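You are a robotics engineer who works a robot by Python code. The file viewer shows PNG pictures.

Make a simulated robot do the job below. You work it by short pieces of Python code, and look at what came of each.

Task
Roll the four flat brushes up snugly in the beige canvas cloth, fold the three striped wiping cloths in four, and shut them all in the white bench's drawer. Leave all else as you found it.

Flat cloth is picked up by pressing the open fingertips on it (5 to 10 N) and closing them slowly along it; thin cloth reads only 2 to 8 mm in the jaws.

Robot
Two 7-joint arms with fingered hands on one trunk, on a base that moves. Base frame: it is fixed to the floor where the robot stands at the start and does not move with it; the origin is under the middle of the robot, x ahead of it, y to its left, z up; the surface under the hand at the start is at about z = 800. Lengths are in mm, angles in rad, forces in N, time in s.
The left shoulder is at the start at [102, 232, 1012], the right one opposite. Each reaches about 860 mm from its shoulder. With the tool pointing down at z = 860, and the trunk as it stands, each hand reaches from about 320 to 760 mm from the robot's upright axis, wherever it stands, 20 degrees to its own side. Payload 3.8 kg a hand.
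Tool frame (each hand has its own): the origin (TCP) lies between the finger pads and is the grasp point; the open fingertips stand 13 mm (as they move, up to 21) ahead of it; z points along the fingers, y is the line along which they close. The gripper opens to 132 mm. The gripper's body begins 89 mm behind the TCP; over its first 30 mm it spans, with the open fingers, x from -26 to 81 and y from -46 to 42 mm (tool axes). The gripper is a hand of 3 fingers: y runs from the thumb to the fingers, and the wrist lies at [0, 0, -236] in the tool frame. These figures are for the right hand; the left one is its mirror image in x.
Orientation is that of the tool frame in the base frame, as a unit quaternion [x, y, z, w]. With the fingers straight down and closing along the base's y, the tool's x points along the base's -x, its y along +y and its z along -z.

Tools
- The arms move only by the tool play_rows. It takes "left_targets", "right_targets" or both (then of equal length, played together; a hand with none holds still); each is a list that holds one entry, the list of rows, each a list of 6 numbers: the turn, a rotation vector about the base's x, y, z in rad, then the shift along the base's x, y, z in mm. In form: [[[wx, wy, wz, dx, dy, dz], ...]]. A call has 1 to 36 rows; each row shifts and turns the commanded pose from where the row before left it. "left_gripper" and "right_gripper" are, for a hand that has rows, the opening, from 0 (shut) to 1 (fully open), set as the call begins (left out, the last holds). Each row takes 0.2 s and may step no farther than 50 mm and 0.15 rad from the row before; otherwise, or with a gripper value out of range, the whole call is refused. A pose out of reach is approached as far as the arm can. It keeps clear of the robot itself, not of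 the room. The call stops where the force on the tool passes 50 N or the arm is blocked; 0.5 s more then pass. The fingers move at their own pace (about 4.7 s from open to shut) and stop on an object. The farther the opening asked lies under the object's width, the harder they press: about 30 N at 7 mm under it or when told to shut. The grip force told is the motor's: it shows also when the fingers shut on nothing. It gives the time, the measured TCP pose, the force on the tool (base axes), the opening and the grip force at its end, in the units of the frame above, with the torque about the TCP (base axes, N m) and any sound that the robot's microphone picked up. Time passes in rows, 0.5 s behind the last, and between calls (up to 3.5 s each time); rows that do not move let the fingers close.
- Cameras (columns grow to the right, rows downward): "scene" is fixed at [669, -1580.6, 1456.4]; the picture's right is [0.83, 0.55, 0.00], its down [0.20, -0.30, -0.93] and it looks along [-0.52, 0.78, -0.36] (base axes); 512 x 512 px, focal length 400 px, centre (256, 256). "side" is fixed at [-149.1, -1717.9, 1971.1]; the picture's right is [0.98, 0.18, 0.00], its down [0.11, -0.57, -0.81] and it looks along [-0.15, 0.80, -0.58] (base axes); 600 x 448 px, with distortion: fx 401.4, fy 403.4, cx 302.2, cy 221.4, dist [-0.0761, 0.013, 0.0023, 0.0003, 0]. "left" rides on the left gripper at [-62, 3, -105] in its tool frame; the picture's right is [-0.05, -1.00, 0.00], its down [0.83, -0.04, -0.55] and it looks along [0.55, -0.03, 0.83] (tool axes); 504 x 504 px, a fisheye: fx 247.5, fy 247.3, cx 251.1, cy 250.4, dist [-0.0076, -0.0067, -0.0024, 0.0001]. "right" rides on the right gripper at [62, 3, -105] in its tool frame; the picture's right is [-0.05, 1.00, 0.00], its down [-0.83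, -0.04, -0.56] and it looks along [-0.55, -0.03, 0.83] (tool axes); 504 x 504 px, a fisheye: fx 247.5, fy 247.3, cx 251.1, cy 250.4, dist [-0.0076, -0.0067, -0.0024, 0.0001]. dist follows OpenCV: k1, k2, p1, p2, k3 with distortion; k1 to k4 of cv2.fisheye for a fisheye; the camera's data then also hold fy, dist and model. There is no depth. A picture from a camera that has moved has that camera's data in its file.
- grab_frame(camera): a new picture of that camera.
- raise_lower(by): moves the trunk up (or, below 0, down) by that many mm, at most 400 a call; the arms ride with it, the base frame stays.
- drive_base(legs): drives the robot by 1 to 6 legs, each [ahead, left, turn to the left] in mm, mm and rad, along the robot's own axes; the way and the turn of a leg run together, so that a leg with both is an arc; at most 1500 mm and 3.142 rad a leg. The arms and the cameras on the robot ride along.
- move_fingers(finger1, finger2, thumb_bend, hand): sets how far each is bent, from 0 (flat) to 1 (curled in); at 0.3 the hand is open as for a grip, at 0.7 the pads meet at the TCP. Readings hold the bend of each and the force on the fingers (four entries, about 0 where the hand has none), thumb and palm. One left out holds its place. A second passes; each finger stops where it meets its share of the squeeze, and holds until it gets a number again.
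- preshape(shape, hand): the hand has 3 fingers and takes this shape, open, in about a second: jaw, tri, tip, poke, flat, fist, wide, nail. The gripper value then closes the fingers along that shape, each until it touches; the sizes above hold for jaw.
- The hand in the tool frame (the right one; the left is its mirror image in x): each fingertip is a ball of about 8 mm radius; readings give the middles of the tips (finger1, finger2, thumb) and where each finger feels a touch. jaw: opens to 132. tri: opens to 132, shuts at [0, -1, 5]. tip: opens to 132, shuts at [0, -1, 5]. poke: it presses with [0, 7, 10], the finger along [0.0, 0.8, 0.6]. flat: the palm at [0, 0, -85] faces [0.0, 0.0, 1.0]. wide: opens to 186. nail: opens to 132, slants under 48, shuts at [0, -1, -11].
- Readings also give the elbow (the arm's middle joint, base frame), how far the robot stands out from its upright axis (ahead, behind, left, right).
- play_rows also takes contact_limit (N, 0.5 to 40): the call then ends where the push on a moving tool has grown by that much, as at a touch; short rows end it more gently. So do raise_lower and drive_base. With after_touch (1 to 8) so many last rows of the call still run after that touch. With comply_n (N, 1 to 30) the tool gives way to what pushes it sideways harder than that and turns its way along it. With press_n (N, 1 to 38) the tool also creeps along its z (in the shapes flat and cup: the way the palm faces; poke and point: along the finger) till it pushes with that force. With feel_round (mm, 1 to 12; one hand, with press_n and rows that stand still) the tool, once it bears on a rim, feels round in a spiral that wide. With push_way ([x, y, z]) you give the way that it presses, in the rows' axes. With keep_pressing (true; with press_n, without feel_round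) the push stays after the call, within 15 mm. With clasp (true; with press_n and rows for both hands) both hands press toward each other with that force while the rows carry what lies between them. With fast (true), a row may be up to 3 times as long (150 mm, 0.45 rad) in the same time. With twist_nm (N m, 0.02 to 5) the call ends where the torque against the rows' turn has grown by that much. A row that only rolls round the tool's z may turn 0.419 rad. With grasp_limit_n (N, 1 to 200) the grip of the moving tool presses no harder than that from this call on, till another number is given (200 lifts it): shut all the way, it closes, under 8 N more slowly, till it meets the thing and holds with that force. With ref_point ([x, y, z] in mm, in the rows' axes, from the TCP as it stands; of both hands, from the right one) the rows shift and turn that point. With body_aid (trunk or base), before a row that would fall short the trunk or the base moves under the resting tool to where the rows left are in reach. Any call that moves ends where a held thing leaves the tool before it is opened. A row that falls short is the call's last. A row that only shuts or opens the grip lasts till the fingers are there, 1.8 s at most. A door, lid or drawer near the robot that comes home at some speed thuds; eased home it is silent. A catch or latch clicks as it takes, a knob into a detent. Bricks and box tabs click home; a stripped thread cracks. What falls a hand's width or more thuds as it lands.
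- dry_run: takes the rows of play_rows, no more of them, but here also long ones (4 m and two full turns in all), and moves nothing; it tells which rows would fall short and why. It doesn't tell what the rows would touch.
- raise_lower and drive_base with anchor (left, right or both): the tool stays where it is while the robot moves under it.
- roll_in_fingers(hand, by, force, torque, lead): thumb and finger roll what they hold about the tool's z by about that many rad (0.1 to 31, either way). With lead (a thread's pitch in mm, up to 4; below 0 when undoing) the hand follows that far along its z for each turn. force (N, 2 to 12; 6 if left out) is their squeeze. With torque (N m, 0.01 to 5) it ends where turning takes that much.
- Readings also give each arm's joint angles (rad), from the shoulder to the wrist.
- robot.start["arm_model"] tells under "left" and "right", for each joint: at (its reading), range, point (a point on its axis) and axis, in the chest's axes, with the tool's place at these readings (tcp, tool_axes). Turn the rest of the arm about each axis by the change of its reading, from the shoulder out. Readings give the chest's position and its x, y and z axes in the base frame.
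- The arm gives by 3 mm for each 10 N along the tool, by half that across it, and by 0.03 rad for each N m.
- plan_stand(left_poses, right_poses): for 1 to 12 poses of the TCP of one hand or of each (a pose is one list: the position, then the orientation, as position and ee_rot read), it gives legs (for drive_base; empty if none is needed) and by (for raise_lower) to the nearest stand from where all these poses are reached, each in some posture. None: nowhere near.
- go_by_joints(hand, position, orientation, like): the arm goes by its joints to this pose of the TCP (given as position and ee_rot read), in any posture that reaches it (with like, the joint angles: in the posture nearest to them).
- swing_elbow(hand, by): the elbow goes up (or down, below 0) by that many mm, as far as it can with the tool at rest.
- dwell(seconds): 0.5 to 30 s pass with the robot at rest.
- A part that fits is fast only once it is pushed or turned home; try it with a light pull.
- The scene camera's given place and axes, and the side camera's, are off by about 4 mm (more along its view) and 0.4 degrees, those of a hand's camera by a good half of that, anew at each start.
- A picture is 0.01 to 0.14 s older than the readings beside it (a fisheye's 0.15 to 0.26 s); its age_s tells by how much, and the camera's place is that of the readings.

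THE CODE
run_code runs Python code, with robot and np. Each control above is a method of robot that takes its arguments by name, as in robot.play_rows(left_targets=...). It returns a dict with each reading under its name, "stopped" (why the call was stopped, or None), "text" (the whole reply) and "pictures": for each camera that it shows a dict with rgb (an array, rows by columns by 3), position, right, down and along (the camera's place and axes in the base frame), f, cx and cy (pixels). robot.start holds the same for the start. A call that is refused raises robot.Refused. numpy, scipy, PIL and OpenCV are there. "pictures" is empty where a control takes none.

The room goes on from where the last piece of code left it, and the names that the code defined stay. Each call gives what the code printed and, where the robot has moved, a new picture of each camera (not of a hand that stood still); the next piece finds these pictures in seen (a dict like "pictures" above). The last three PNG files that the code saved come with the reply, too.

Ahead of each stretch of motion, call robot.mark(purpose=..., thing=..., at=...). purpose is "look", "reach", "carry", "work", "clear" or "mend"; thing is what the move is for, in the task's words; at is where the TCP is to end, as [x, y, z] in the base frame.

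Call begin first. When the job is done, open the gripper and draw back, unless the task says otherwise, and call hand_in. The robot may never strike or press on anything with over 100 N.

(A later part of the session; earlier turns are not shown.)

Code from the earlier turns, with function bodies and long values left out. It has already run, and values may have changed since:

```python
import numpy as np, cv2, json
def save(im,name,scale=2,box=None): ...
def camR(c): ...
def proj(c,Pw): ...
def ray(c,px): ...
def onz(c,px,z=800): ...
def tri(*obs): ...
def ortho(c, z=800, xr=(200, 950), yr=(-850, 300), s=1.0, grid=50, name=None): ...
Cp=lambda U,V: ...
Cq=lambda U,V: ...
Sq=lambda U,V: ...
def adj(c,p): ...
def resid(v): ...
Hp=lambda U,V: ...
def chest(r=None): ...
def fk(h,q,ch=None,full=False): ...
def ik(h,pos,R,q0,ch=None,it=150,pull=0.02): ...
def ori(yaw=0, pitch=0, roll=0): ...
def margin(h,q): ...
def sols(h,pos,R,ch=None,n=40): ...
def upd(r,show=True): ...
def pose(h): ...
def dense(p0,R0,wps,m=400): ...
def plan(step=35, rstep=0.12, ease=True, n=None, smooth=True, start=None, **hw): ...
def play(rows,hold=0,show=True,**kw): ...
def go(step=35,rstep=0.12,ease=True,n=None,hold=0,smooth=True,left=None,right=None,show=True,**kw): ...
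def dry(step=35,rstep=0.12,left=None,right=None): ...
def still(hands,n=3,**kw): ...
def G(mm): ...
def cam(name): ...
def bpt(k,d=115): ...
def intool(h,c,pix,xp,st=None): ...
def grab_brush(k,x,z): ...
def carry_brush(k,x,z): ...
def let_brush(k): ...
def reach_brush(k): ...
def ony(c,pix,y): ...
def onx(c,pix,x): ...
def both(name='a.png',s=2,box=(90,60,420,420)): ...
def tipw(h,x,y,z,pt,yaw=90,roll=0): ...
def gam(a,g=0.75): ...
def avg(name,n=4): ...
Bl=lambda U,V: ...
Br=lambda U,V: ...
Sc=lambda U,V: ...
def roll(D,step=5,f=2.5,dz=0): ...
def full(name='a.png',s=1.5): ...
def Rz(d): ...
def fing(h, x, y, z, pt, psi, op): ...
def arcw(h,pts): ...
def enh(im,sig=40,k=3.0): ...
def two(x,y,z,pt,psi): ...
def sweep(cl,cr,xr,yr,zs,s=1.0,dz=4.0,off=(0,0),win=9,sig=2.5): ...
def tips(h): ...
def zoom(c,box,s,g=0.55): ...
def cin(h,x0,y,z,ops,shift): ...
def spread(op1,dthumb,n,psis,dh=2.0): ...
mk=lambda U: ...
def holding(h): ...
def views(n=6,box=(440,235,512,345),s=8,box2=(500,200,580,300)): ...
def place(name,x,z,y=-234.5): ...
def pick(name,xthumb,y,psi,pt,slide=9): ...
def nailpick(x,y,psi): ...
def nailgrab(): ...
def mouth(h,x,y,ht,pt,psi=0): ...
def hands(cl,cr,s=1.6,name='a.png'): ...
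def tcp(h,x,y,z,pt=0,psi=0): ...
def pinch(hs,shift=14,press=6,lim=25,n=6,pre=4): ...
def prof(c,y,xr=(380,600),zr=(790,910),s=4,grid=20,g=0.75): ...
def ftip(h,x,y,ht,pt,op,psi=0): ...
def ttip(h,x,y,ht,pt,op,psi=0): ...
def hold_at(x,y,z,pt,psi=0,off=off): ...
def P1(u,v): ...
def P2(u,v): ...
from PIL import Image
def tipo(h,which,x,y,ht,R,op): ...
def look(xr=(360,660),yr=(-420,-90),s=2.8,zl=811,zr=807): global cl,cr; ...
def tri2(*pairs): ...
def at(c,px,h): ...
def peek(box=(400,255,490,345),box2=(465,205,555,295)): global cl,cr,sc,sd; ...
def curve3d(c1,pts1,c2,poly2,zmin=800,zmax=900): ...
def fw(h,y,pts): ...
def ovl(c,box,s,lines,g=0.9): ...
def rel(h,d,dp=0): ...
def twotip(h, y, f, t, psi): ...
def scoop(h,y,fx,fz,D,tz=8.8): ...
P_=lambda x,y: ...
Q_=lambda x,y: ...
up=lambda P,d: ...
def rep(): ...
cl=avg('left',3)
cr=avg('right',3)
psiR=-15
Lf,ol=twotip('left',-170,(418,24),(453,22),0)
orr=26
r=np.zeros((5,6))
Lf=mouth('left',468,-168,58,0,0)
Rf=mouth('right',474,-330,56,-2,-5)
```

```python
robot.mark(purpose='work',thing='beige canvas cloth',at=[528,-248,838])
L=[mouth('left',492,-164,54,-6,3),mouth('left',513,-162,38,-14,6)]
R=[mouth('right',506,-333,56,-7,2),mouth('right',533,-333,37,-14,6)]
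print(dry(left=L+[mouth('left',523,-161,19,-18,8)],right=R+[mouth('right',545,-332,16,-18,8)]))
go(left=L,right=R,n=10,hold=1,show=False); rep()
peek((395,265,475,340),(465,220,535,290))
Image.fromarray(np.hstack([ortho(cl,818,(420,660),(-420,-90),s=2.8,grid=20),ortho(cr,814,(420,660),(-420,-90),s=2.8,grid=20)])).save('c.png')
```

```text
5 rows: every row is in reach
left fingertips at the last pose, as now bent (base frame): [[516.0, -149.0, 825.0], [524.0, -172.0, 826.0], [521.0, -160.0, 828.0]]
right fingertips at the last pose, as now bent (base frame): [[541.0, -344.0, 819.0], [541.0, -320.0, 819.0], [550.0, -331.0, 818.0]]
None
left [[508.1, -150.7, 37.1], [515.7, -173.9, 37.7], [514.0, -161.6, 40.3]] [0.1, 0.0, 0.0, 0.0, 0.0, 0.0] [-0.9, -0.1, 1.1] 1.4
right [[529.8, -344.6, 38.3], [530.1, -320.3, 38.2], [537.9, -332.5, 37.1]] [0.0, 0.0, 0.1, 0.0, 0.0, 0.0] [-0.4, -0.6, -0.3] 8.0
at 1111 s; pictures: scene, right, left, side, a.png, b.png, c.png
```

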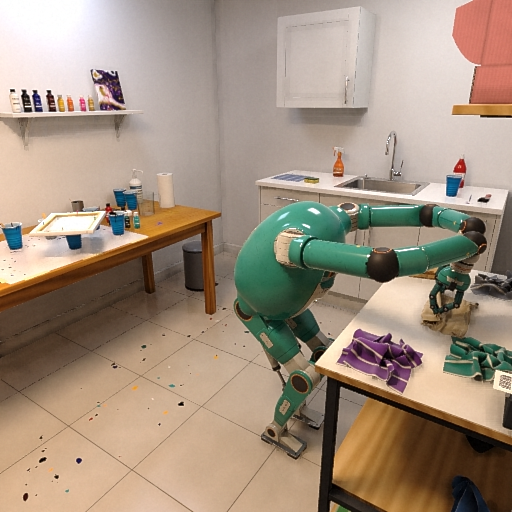

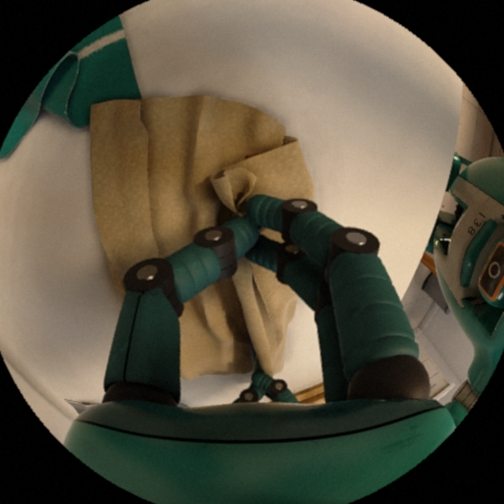

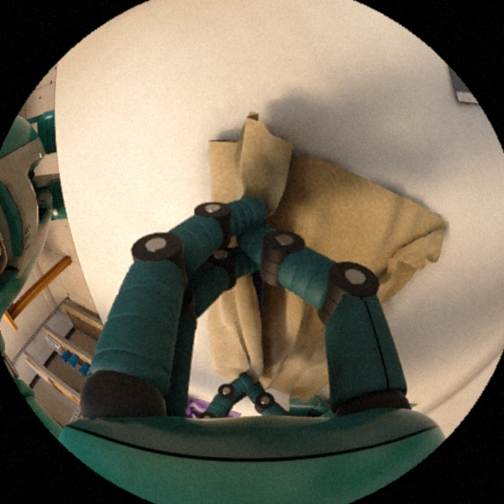

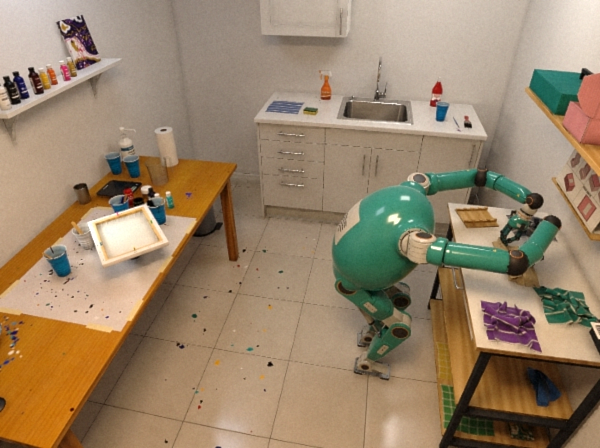

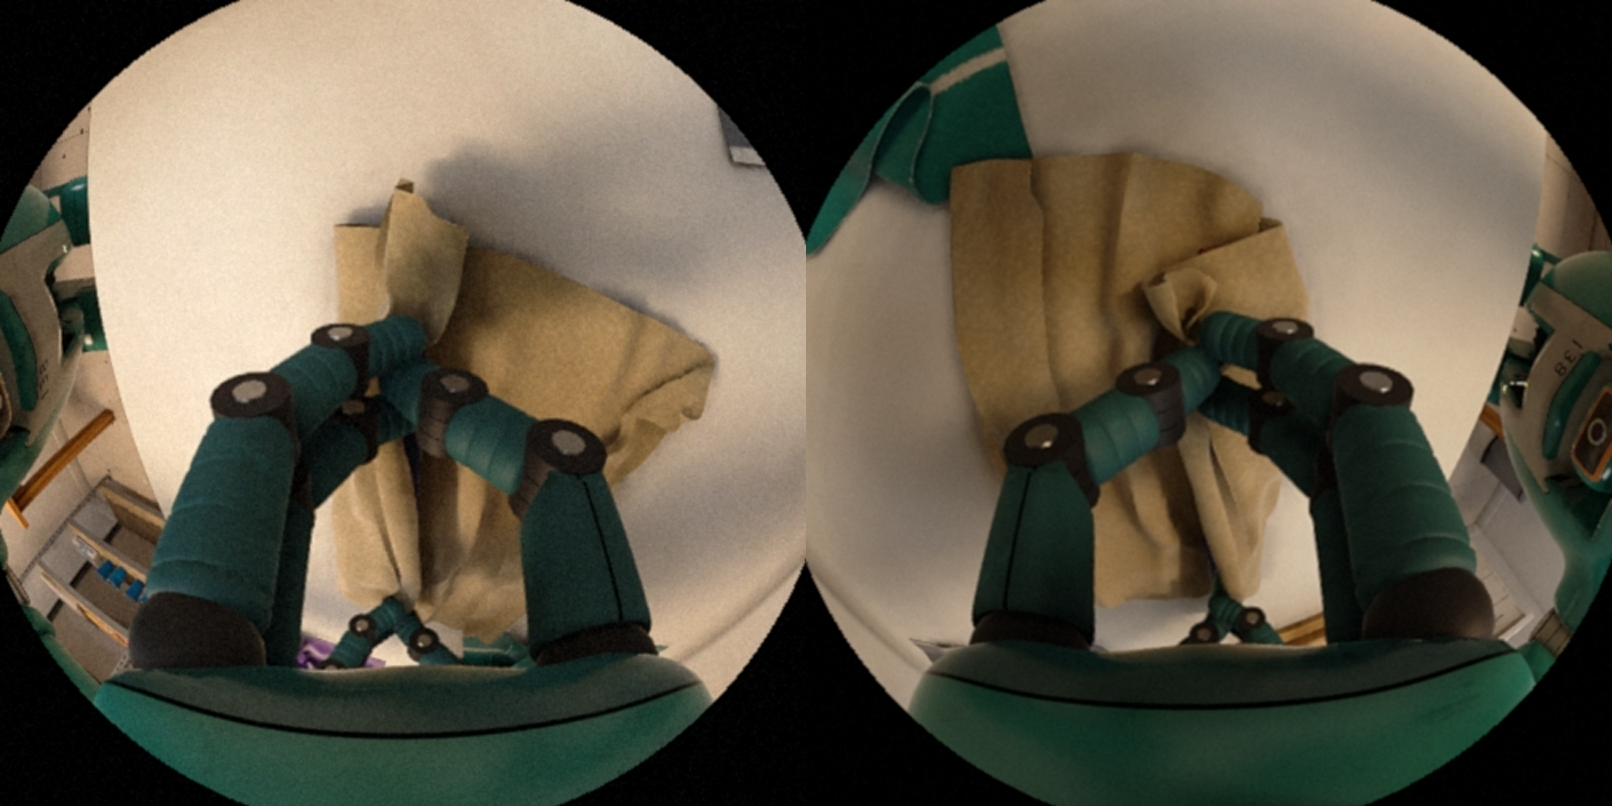

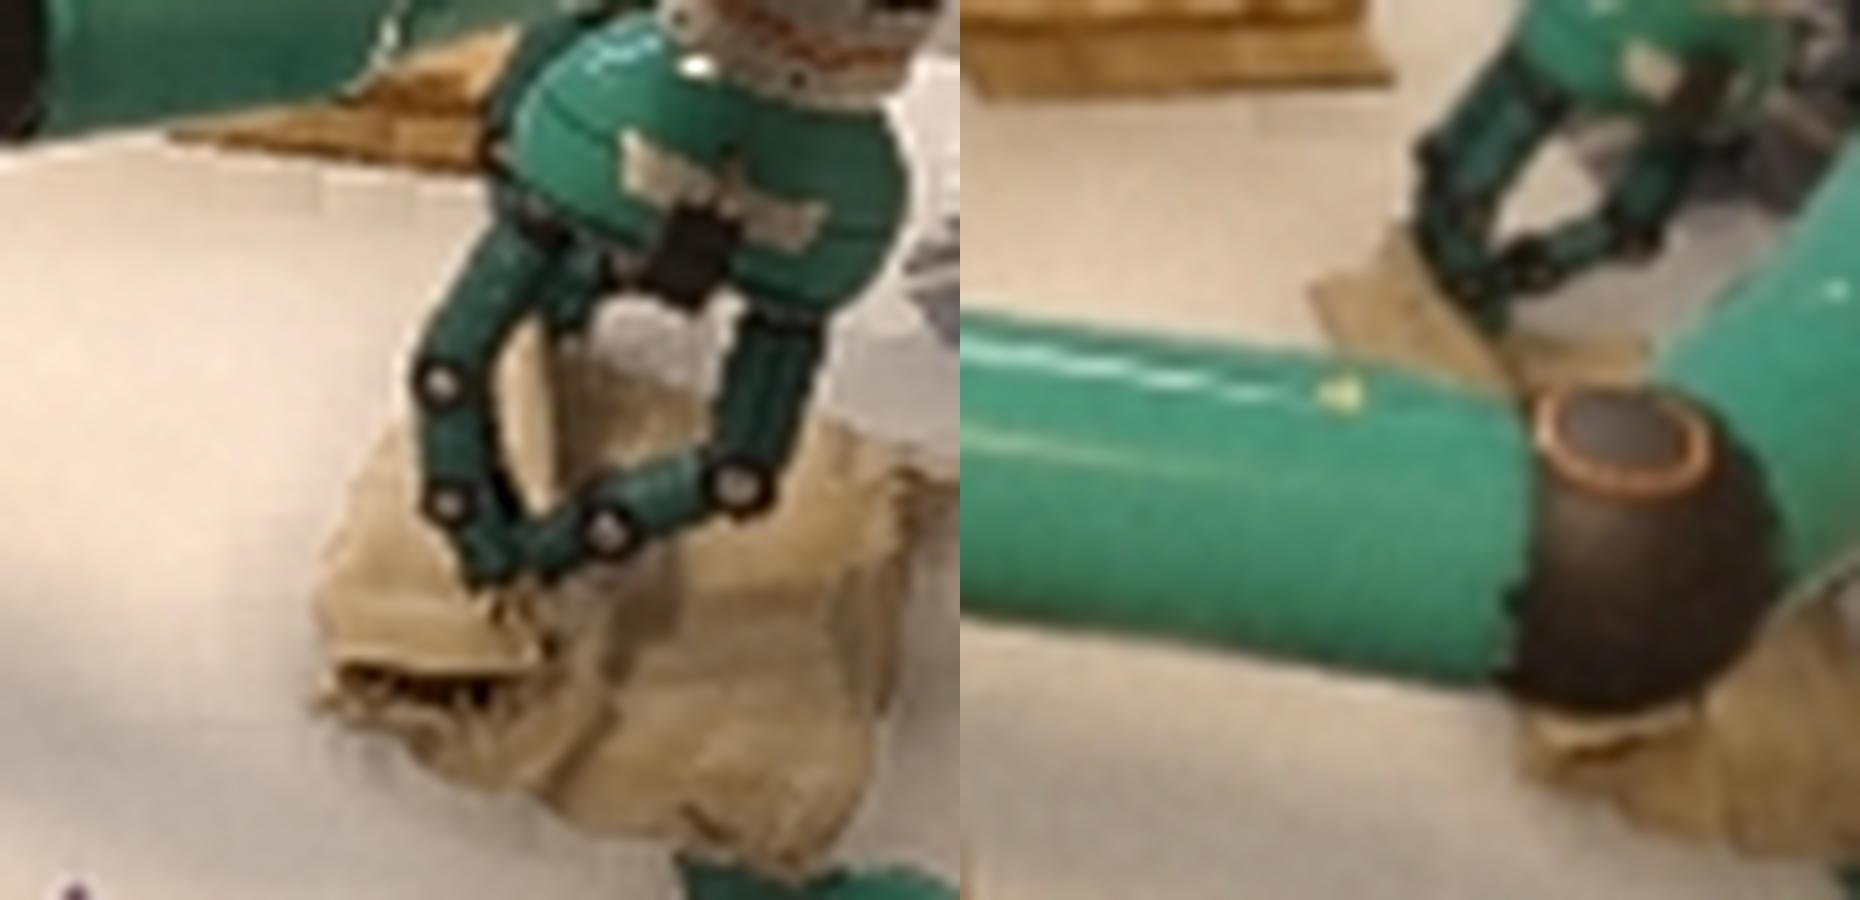

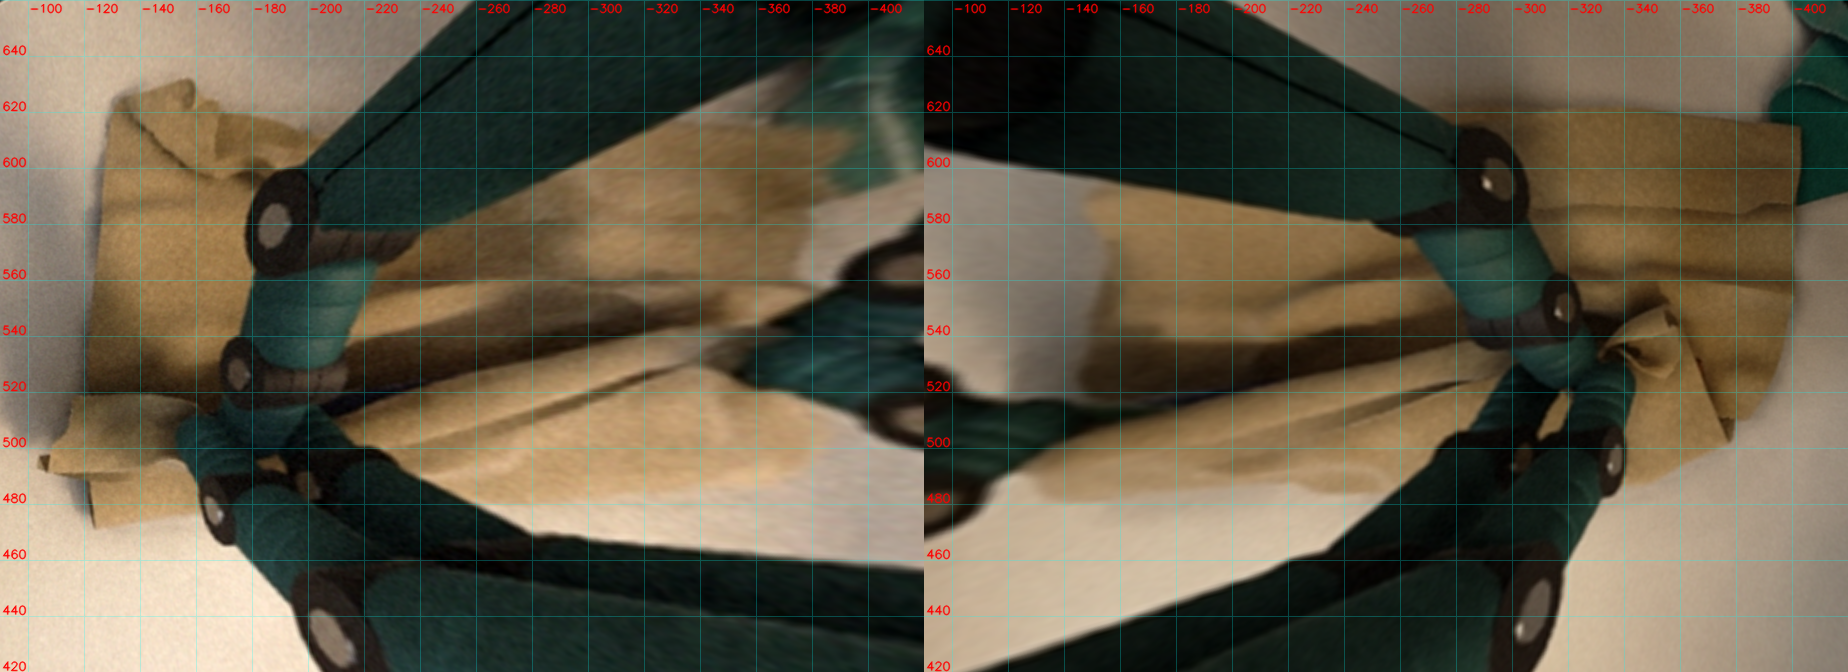

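```python
L=[mouth('left',523,-160,30,-18,8),mouth('left',529,-160,19,-20,8)]
R=[mouth('right',545,-333,31,-18,8),mouth('right',552,-333,21,-20,8)]
go(left=L,right=R,n=7,hold=1,show=False); rep()
peek((405,270,480,340),(465,220,535,290))
Image.fromarray(np.hstack([ortho(cl,818,(420,660),(-420,-90),s=2.8,grid=20),ortho(cr,814,(420,660),(-420,-90),s=2.8,grid=20)])).save('c.png')
```

```text
left [[531.3, -148.1, 20.3], [533.4, -171.8, 20.0], [528.9, -160.1, 23.7]] [0.0, 0.0, 0.1, 0.0, 0.0, 0.0] [-0.6, -0.2, 1.2] -4.4
right [[548.8, -344.6, 22.3], [548.1, -320.2, 21.9], [556.2, -332.1, 20.0]] [0.0, 0.0, 0.1, 0.0, 0.0, 0.0] [-0.5, -0.9, -0.1] 8.0
at 1113 s; pictures: scene, right, left, side, a.png, b.png, c.png
```

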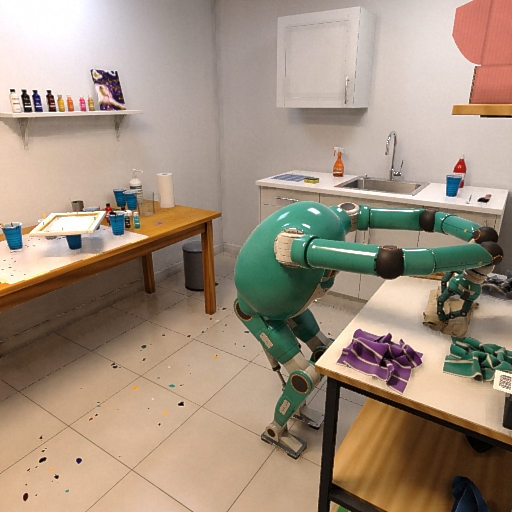

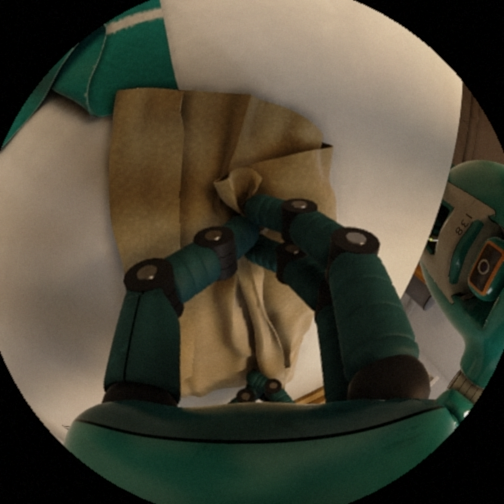

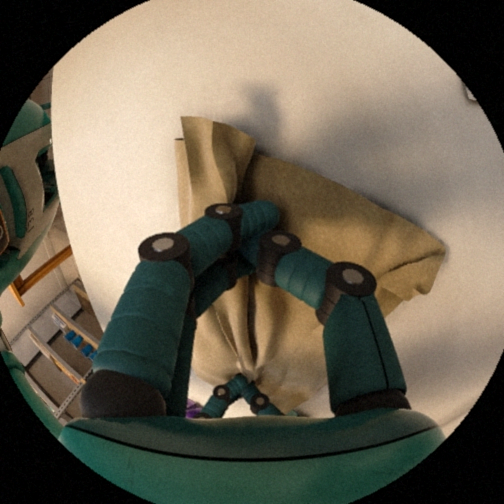

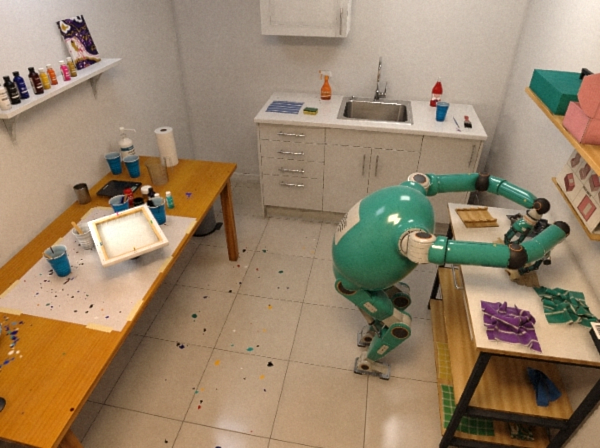

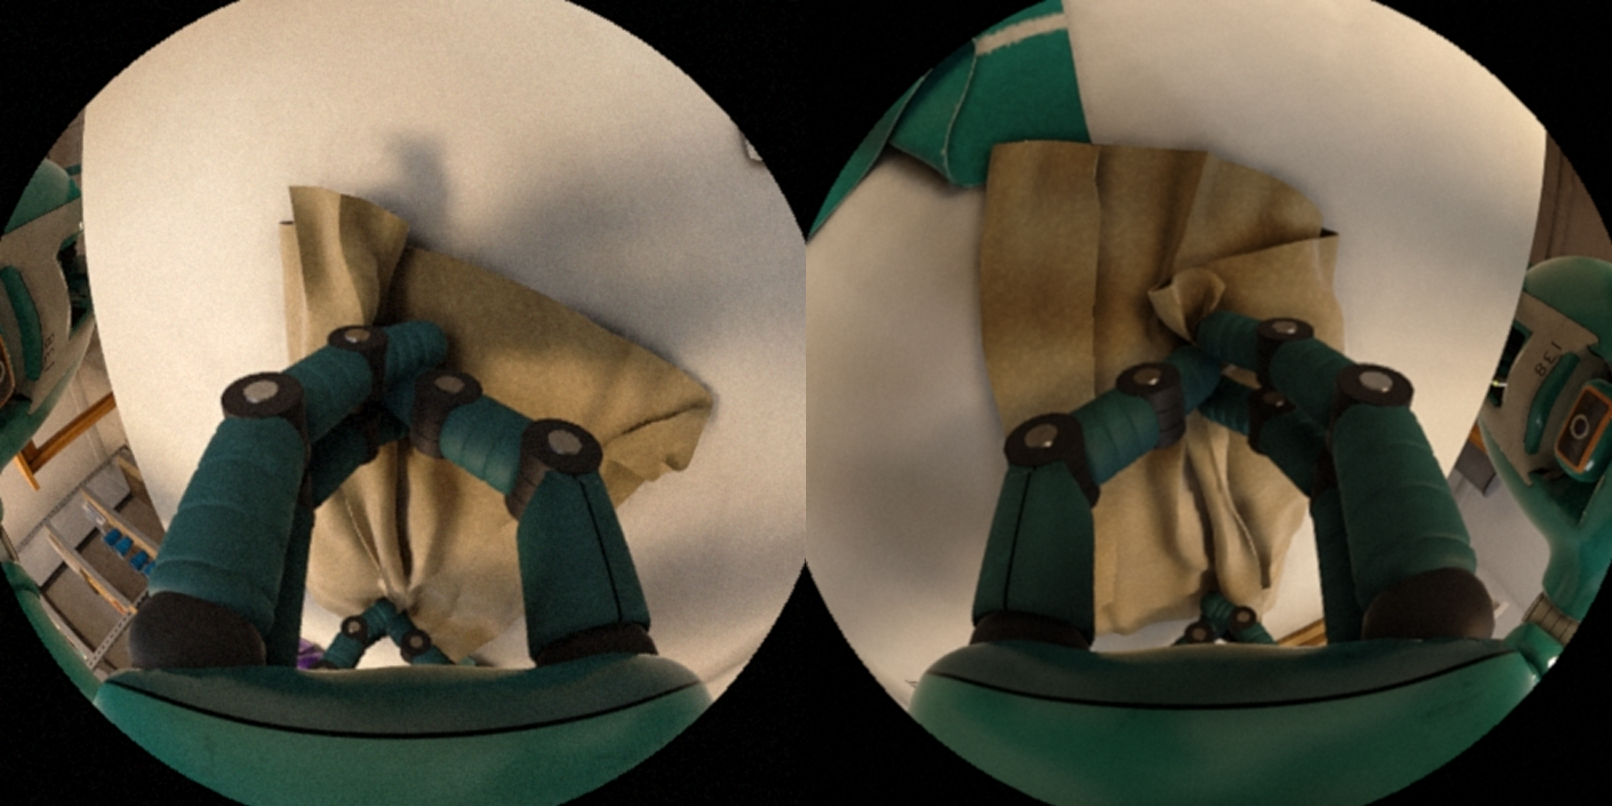

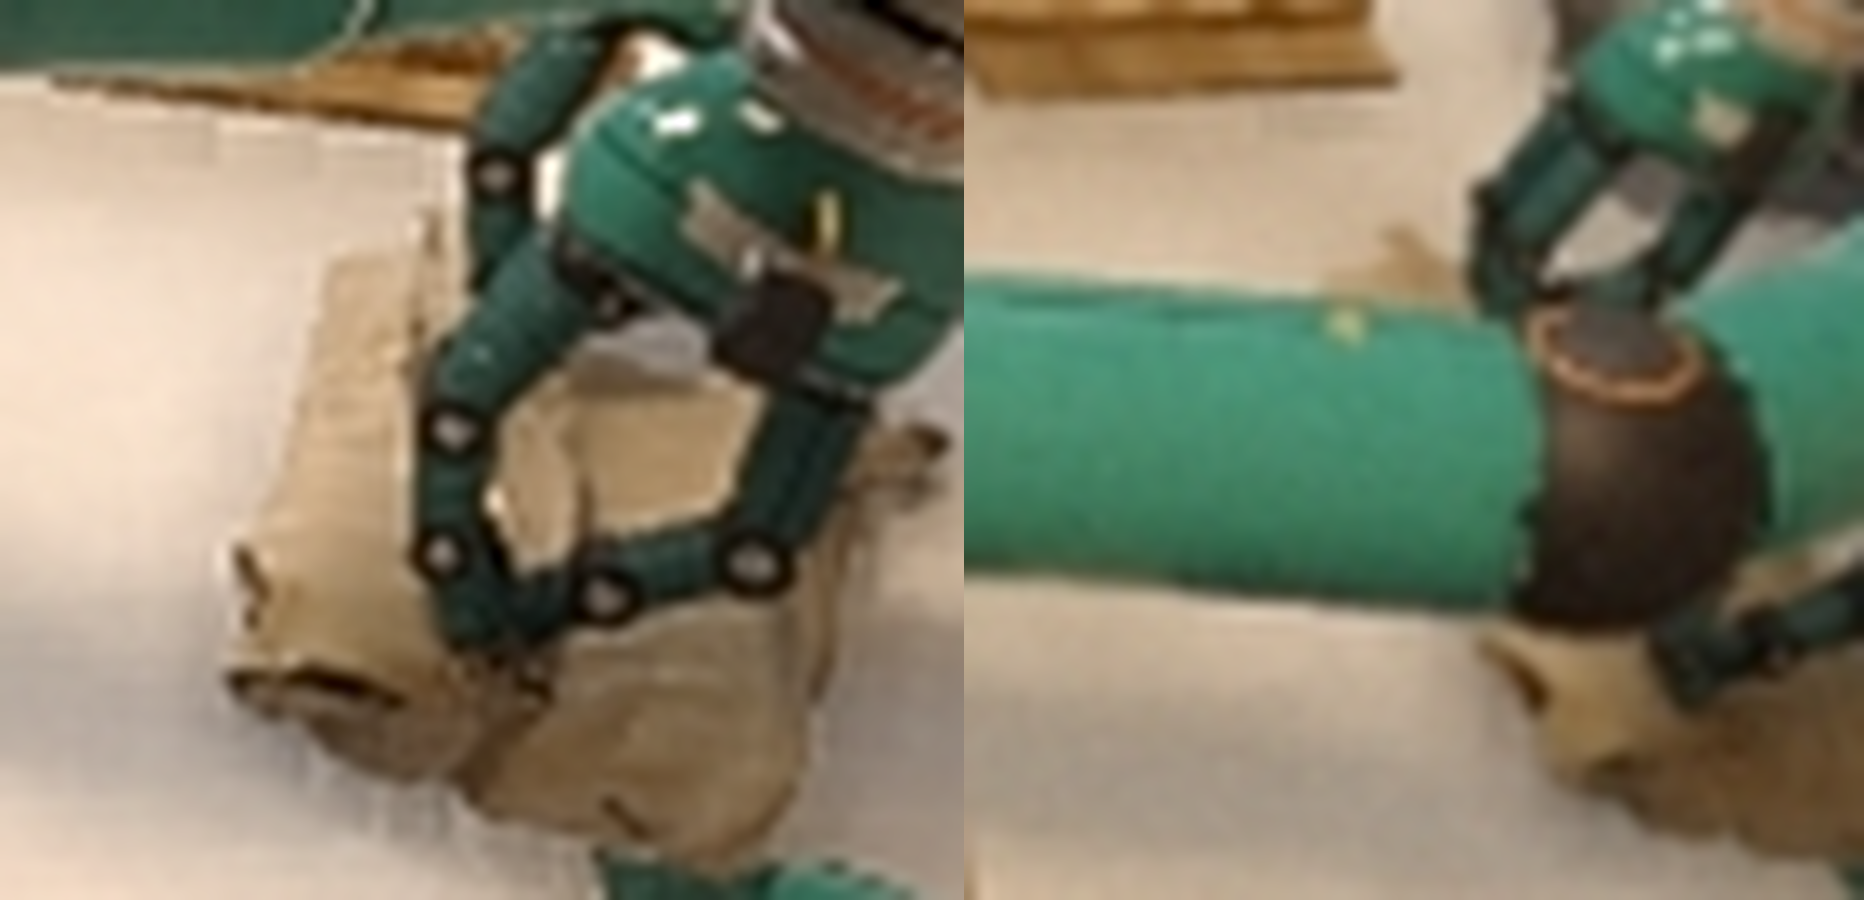

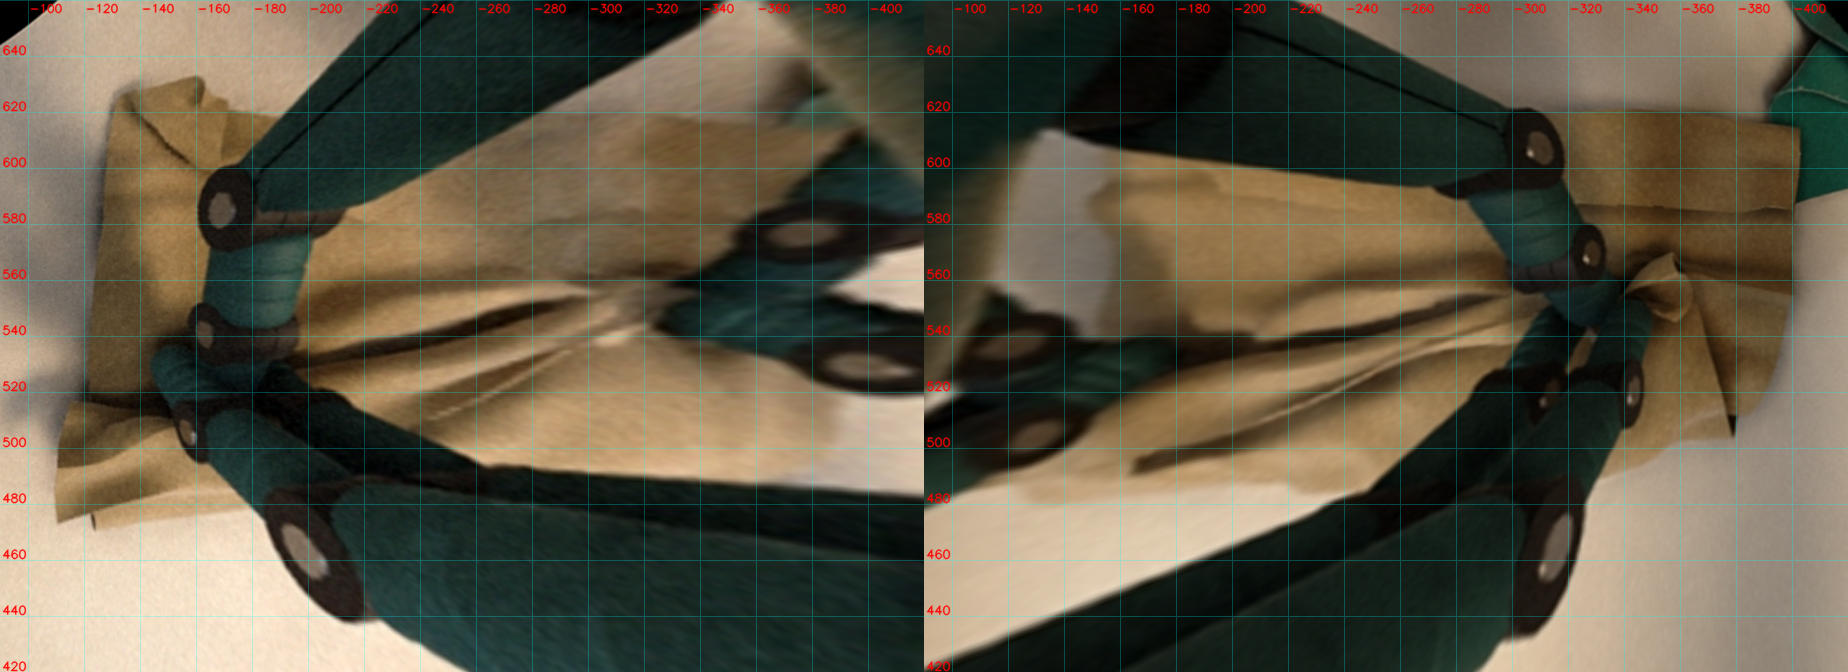

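```python
robot.mark(purpose='clear',thing='beige canvas cloth',at=[570,-333,830])
R0=ftip('right',547,-333,21,-14,24,8)
Lu=mouth('left',545,-165,38,-12,4)
go(left=[Lu],right=[R0],n=5,ease=False,left_gripper=G(28),right_gripper=G(26),show=False); rep()
robot.mark(purpose='reach',thing='beige canvas cloth',at=[612,-260,835])
L=[mouth('left',580,-172,46,-5,0),mouth('left',610,-176,40,0,0)]
R=[mouth('right',575,-336,42,-8,4),mouth('right',608,-342,34,0,-3)]
go(left=L,right=R,n=10,hold=1,show=False); rep()
look(xr=(440,680))
sc=avg('scene',5); sd=avg('side',5)
Image.fromarray(np.hstack([zoom(sc,(410,280,485,345),13,0.85),zoom(sd,(480,225,545,290),13,0.85)])).save('b.png')
```

```text
left [[523.9, -154.8, 43.5], [524.2, -178.3, 42.9], [567.4, -162.9, 35.1]] [0.0, 0.0, 0.0, 0.0, 0.1, 0.0] [-0.3, 0.0, 1.0] 44.2
right [[553.0, -344.3, 20.8], [549.1, -321.1, 21.9], [581.5, -328.3, 15.1]] [0.0, 0.0, 0.0, 0.0, 0.0, 0.0] [-0.3, -0.9, -0.2] 31.3
left [[589.3, -164.0, 39.8], [588.4, -187.5, 38.9], [633.1, -174.8, 40.5]] [0.0, 0.0, 0.1, 0.1, 0.1, 0.1] [-0.6, -0.1, 1.2] 44.2
right [[586.6, -352.7, 34.8], [587.7, -328.6, 34.4], [629.6, -343.9, 34.5]] [0.0, 0.0, 0.0, 0.0, 0.0, 0.1] [-0.4, -0.9, -0.3] 42.6
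at 1117 s; pictures: scene, right, left, side, a.png, c.png, b.png
```

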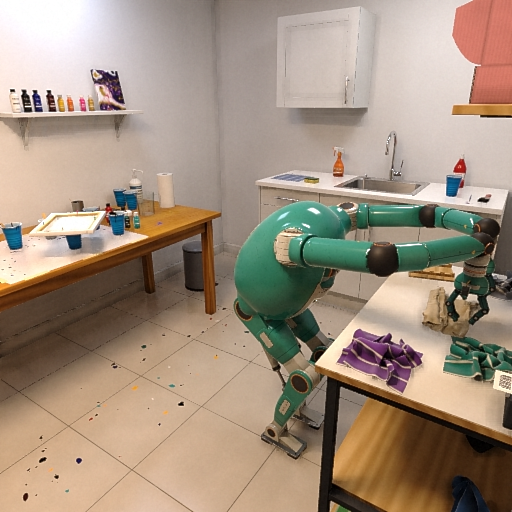

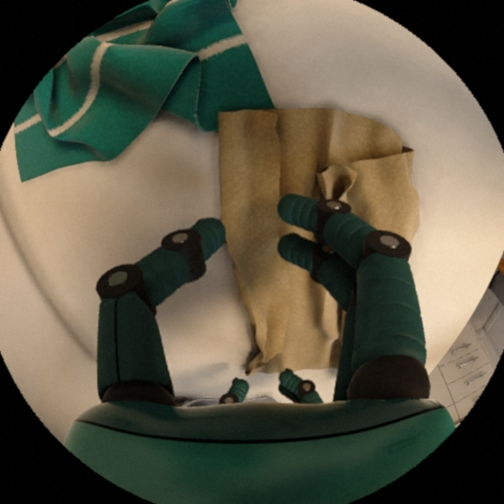

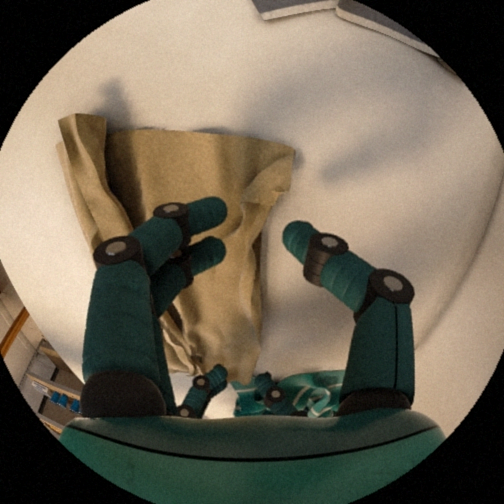

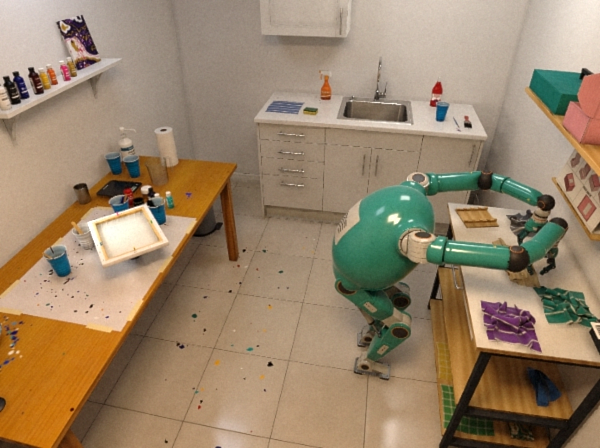

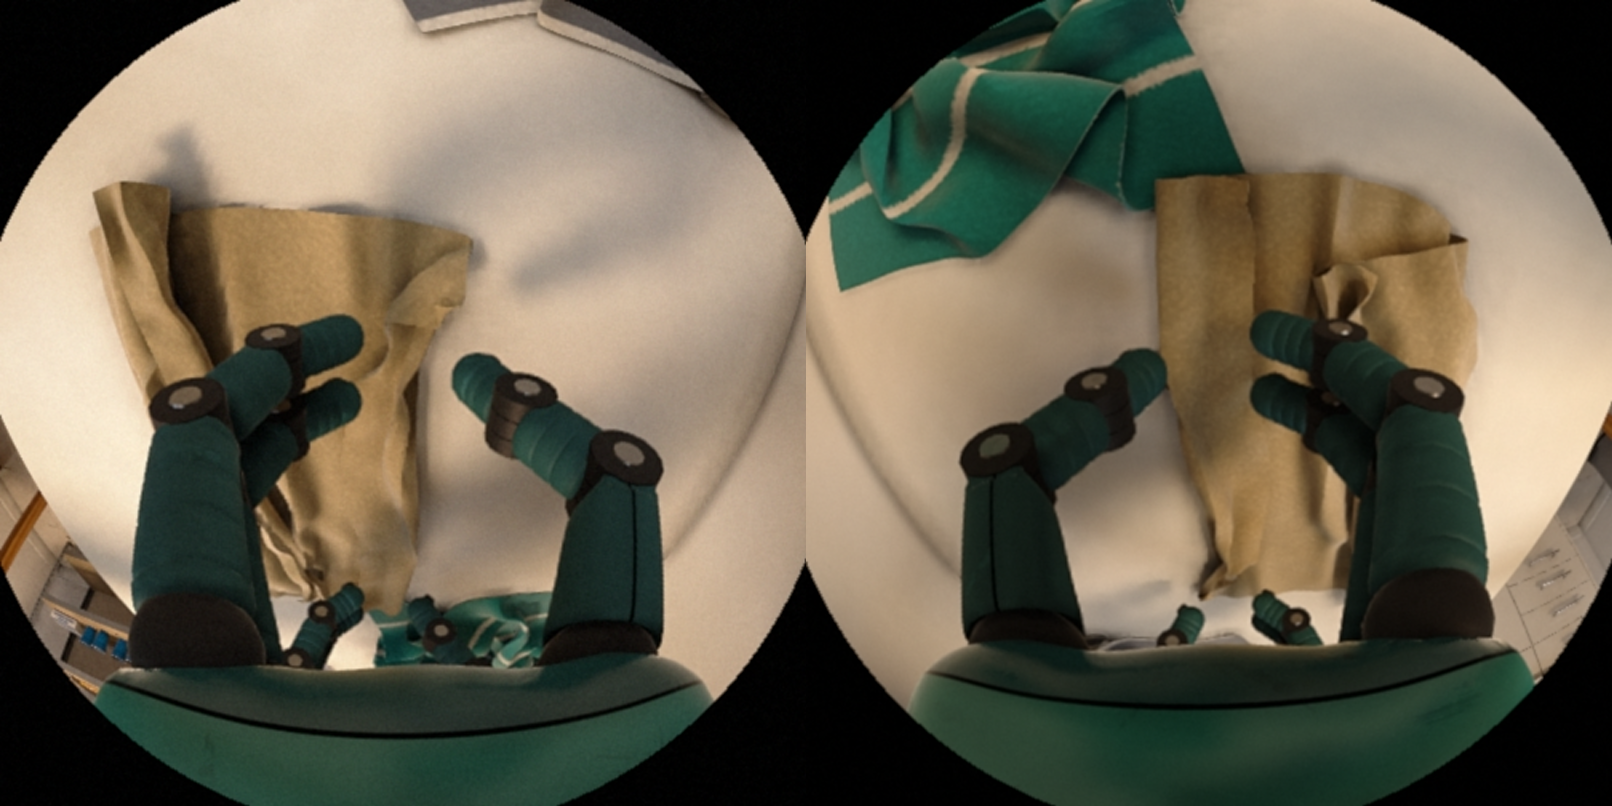

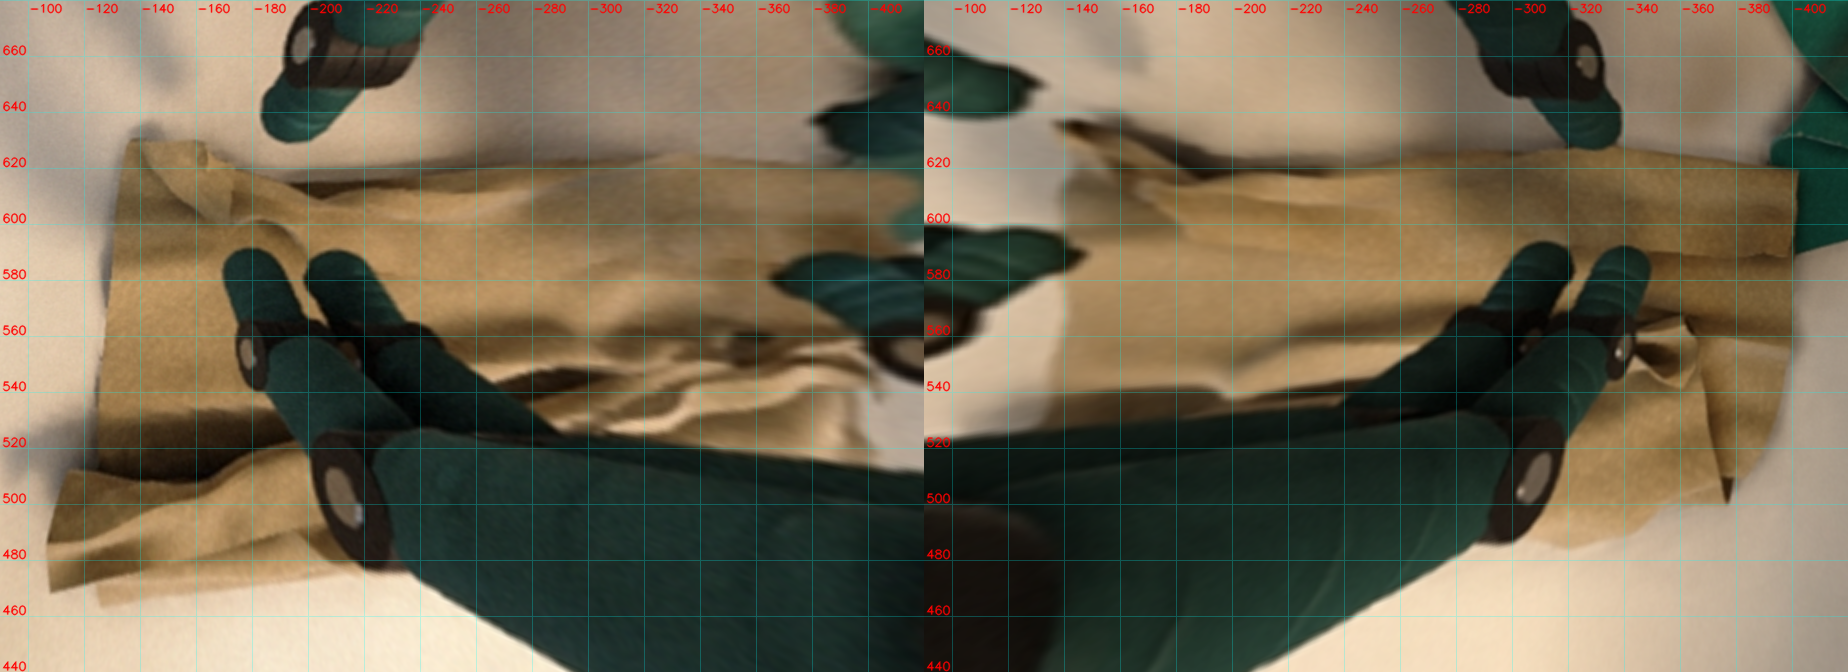

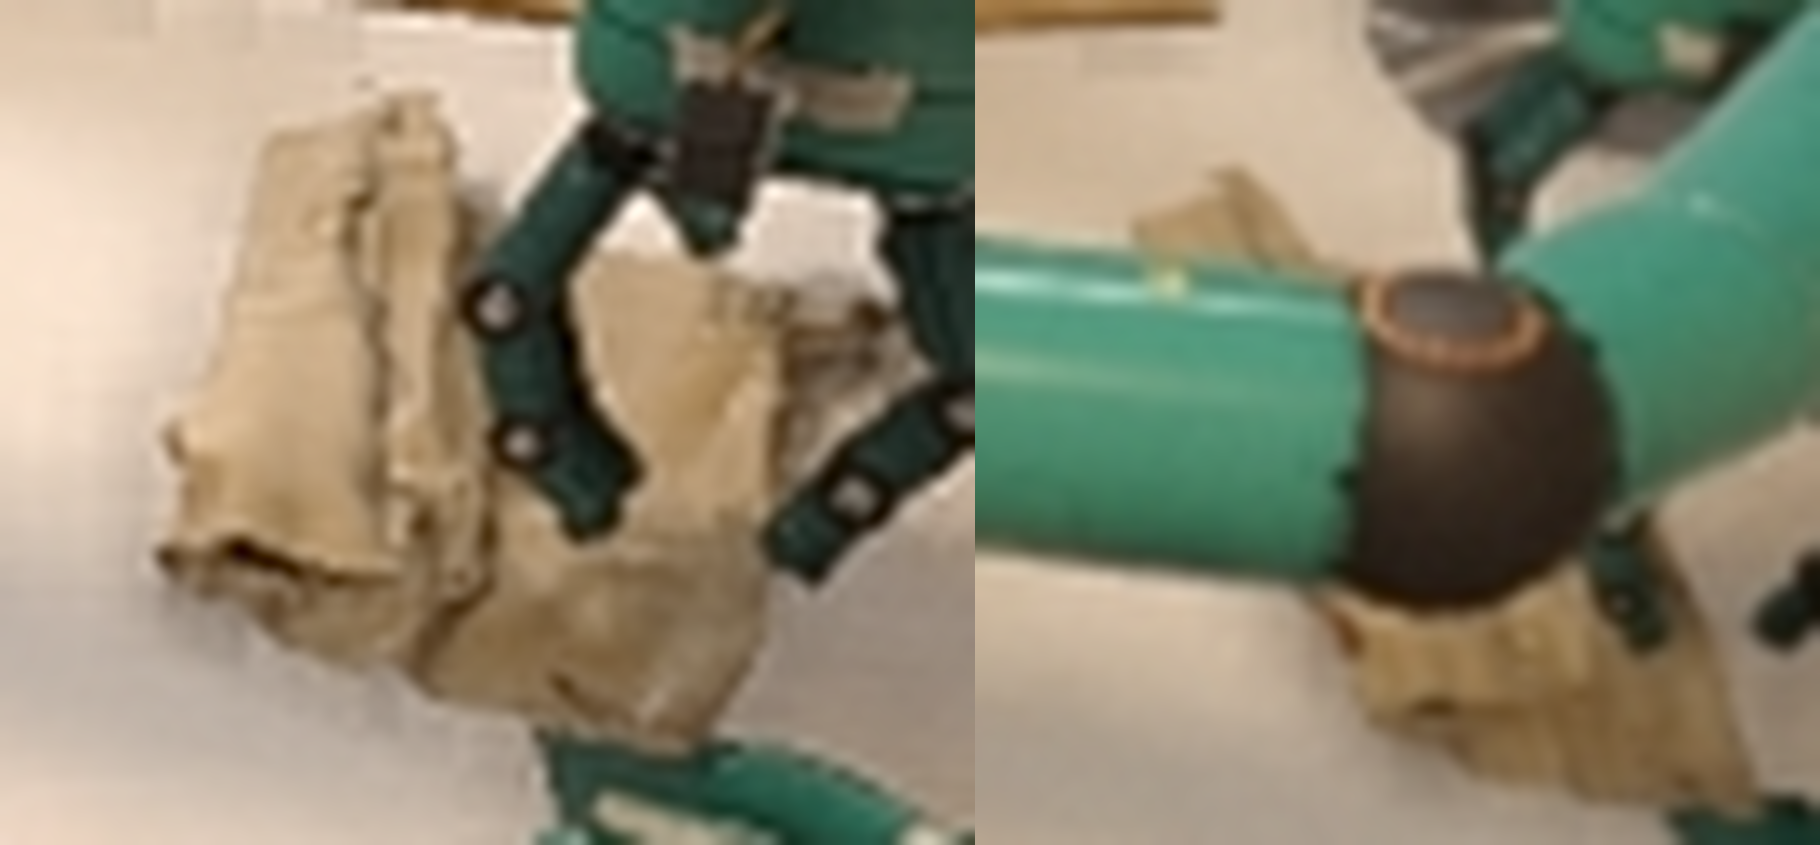

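```python
Lf=mouth('left',611,-176,8.8,-1.5,0); Rf=mouth('right',613,-342,8,-2,-3)
go(left=[Lf],right=[Rf],n=6,show=False)
pinch(['left','right'],shift=12,press=6,lim=25,n=6,pre=3)
rep()
robot.mark(purpose='work',thing='beige canvas cloth',at=[585,-260,840])
r=np.zeros((5,6)); r[:,5]=[3,6,7,7,5]; r[:,3]=[0,-1,-2,-3,-3]
play({'left':r,'right':r},hold=1,show=False); rep()
peek((410,270,490,345),(475,220,545,290))
```

```text
left pressed [[587.1, -165.9, 816.9], [586.0, -189.4, 816.2], [630.8, -176.9, 816.8]] [0.1, 0.1, 0.0, 0.1, 4.4, 0.0] [-0.1, 0.3, 4.8]
right pressed [[592.0, -353.0, 812.8], [593.0, -328.9, 812.4], [634.9, -343.9, 811.7]] [0.0, 0.0, 0.1, 0.0, 5.3, 0.0] [-0.5, -1.9, 5.3]
t=1121.7 stop=None
 l p=[595.7, -177.1, 821.7] F=[0.4, -0.5, 5.3] open=0.0 g=24.9
 r p=[601.4, -341.0, 817.2] F=[-0.4, -0.1, 4.4] open=0.0 g=25.6
holding [12.8, 10.2]
left [[595.9, -165.2, 8.7], [595.0, -189.3, 10.9], [608.3, -176.7, 10.0]] [0.1, 0.1, 0.0, 0.0, 1.9, 0.0] [0.4, -0.5, 5.3] 12.8
right [[598.1, -352.8, 9.6], [598.7, -328.3, 8.3], [608.6, -340.9, 11.5]] [0.0, 0.1, 0.0, 0.0, 0.0, 0.1] [-0.4, -0.1, 4.4] 10.2
left [[587.1, -164.9, 34.3], [586.2, -189.0, 36.4], [599.5, -176.4, 35.4]] [0.0, 0.1, 0.1, 0.0, 0.0, 0.0] [-0.8, -0.1, 0.7] 12.8
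right [[588.8, -353.5, 34.5], [589.5, -329.0, 33.1], [599.4, -341.6, 36.3]] [0.1, 0.0, 0.0, 0.0, 0.1, 0.0] [-0.3, -0.5, -0.3] 10.2
at 1123 s; pictures: scene, right, left, side, a.png, b.png
```

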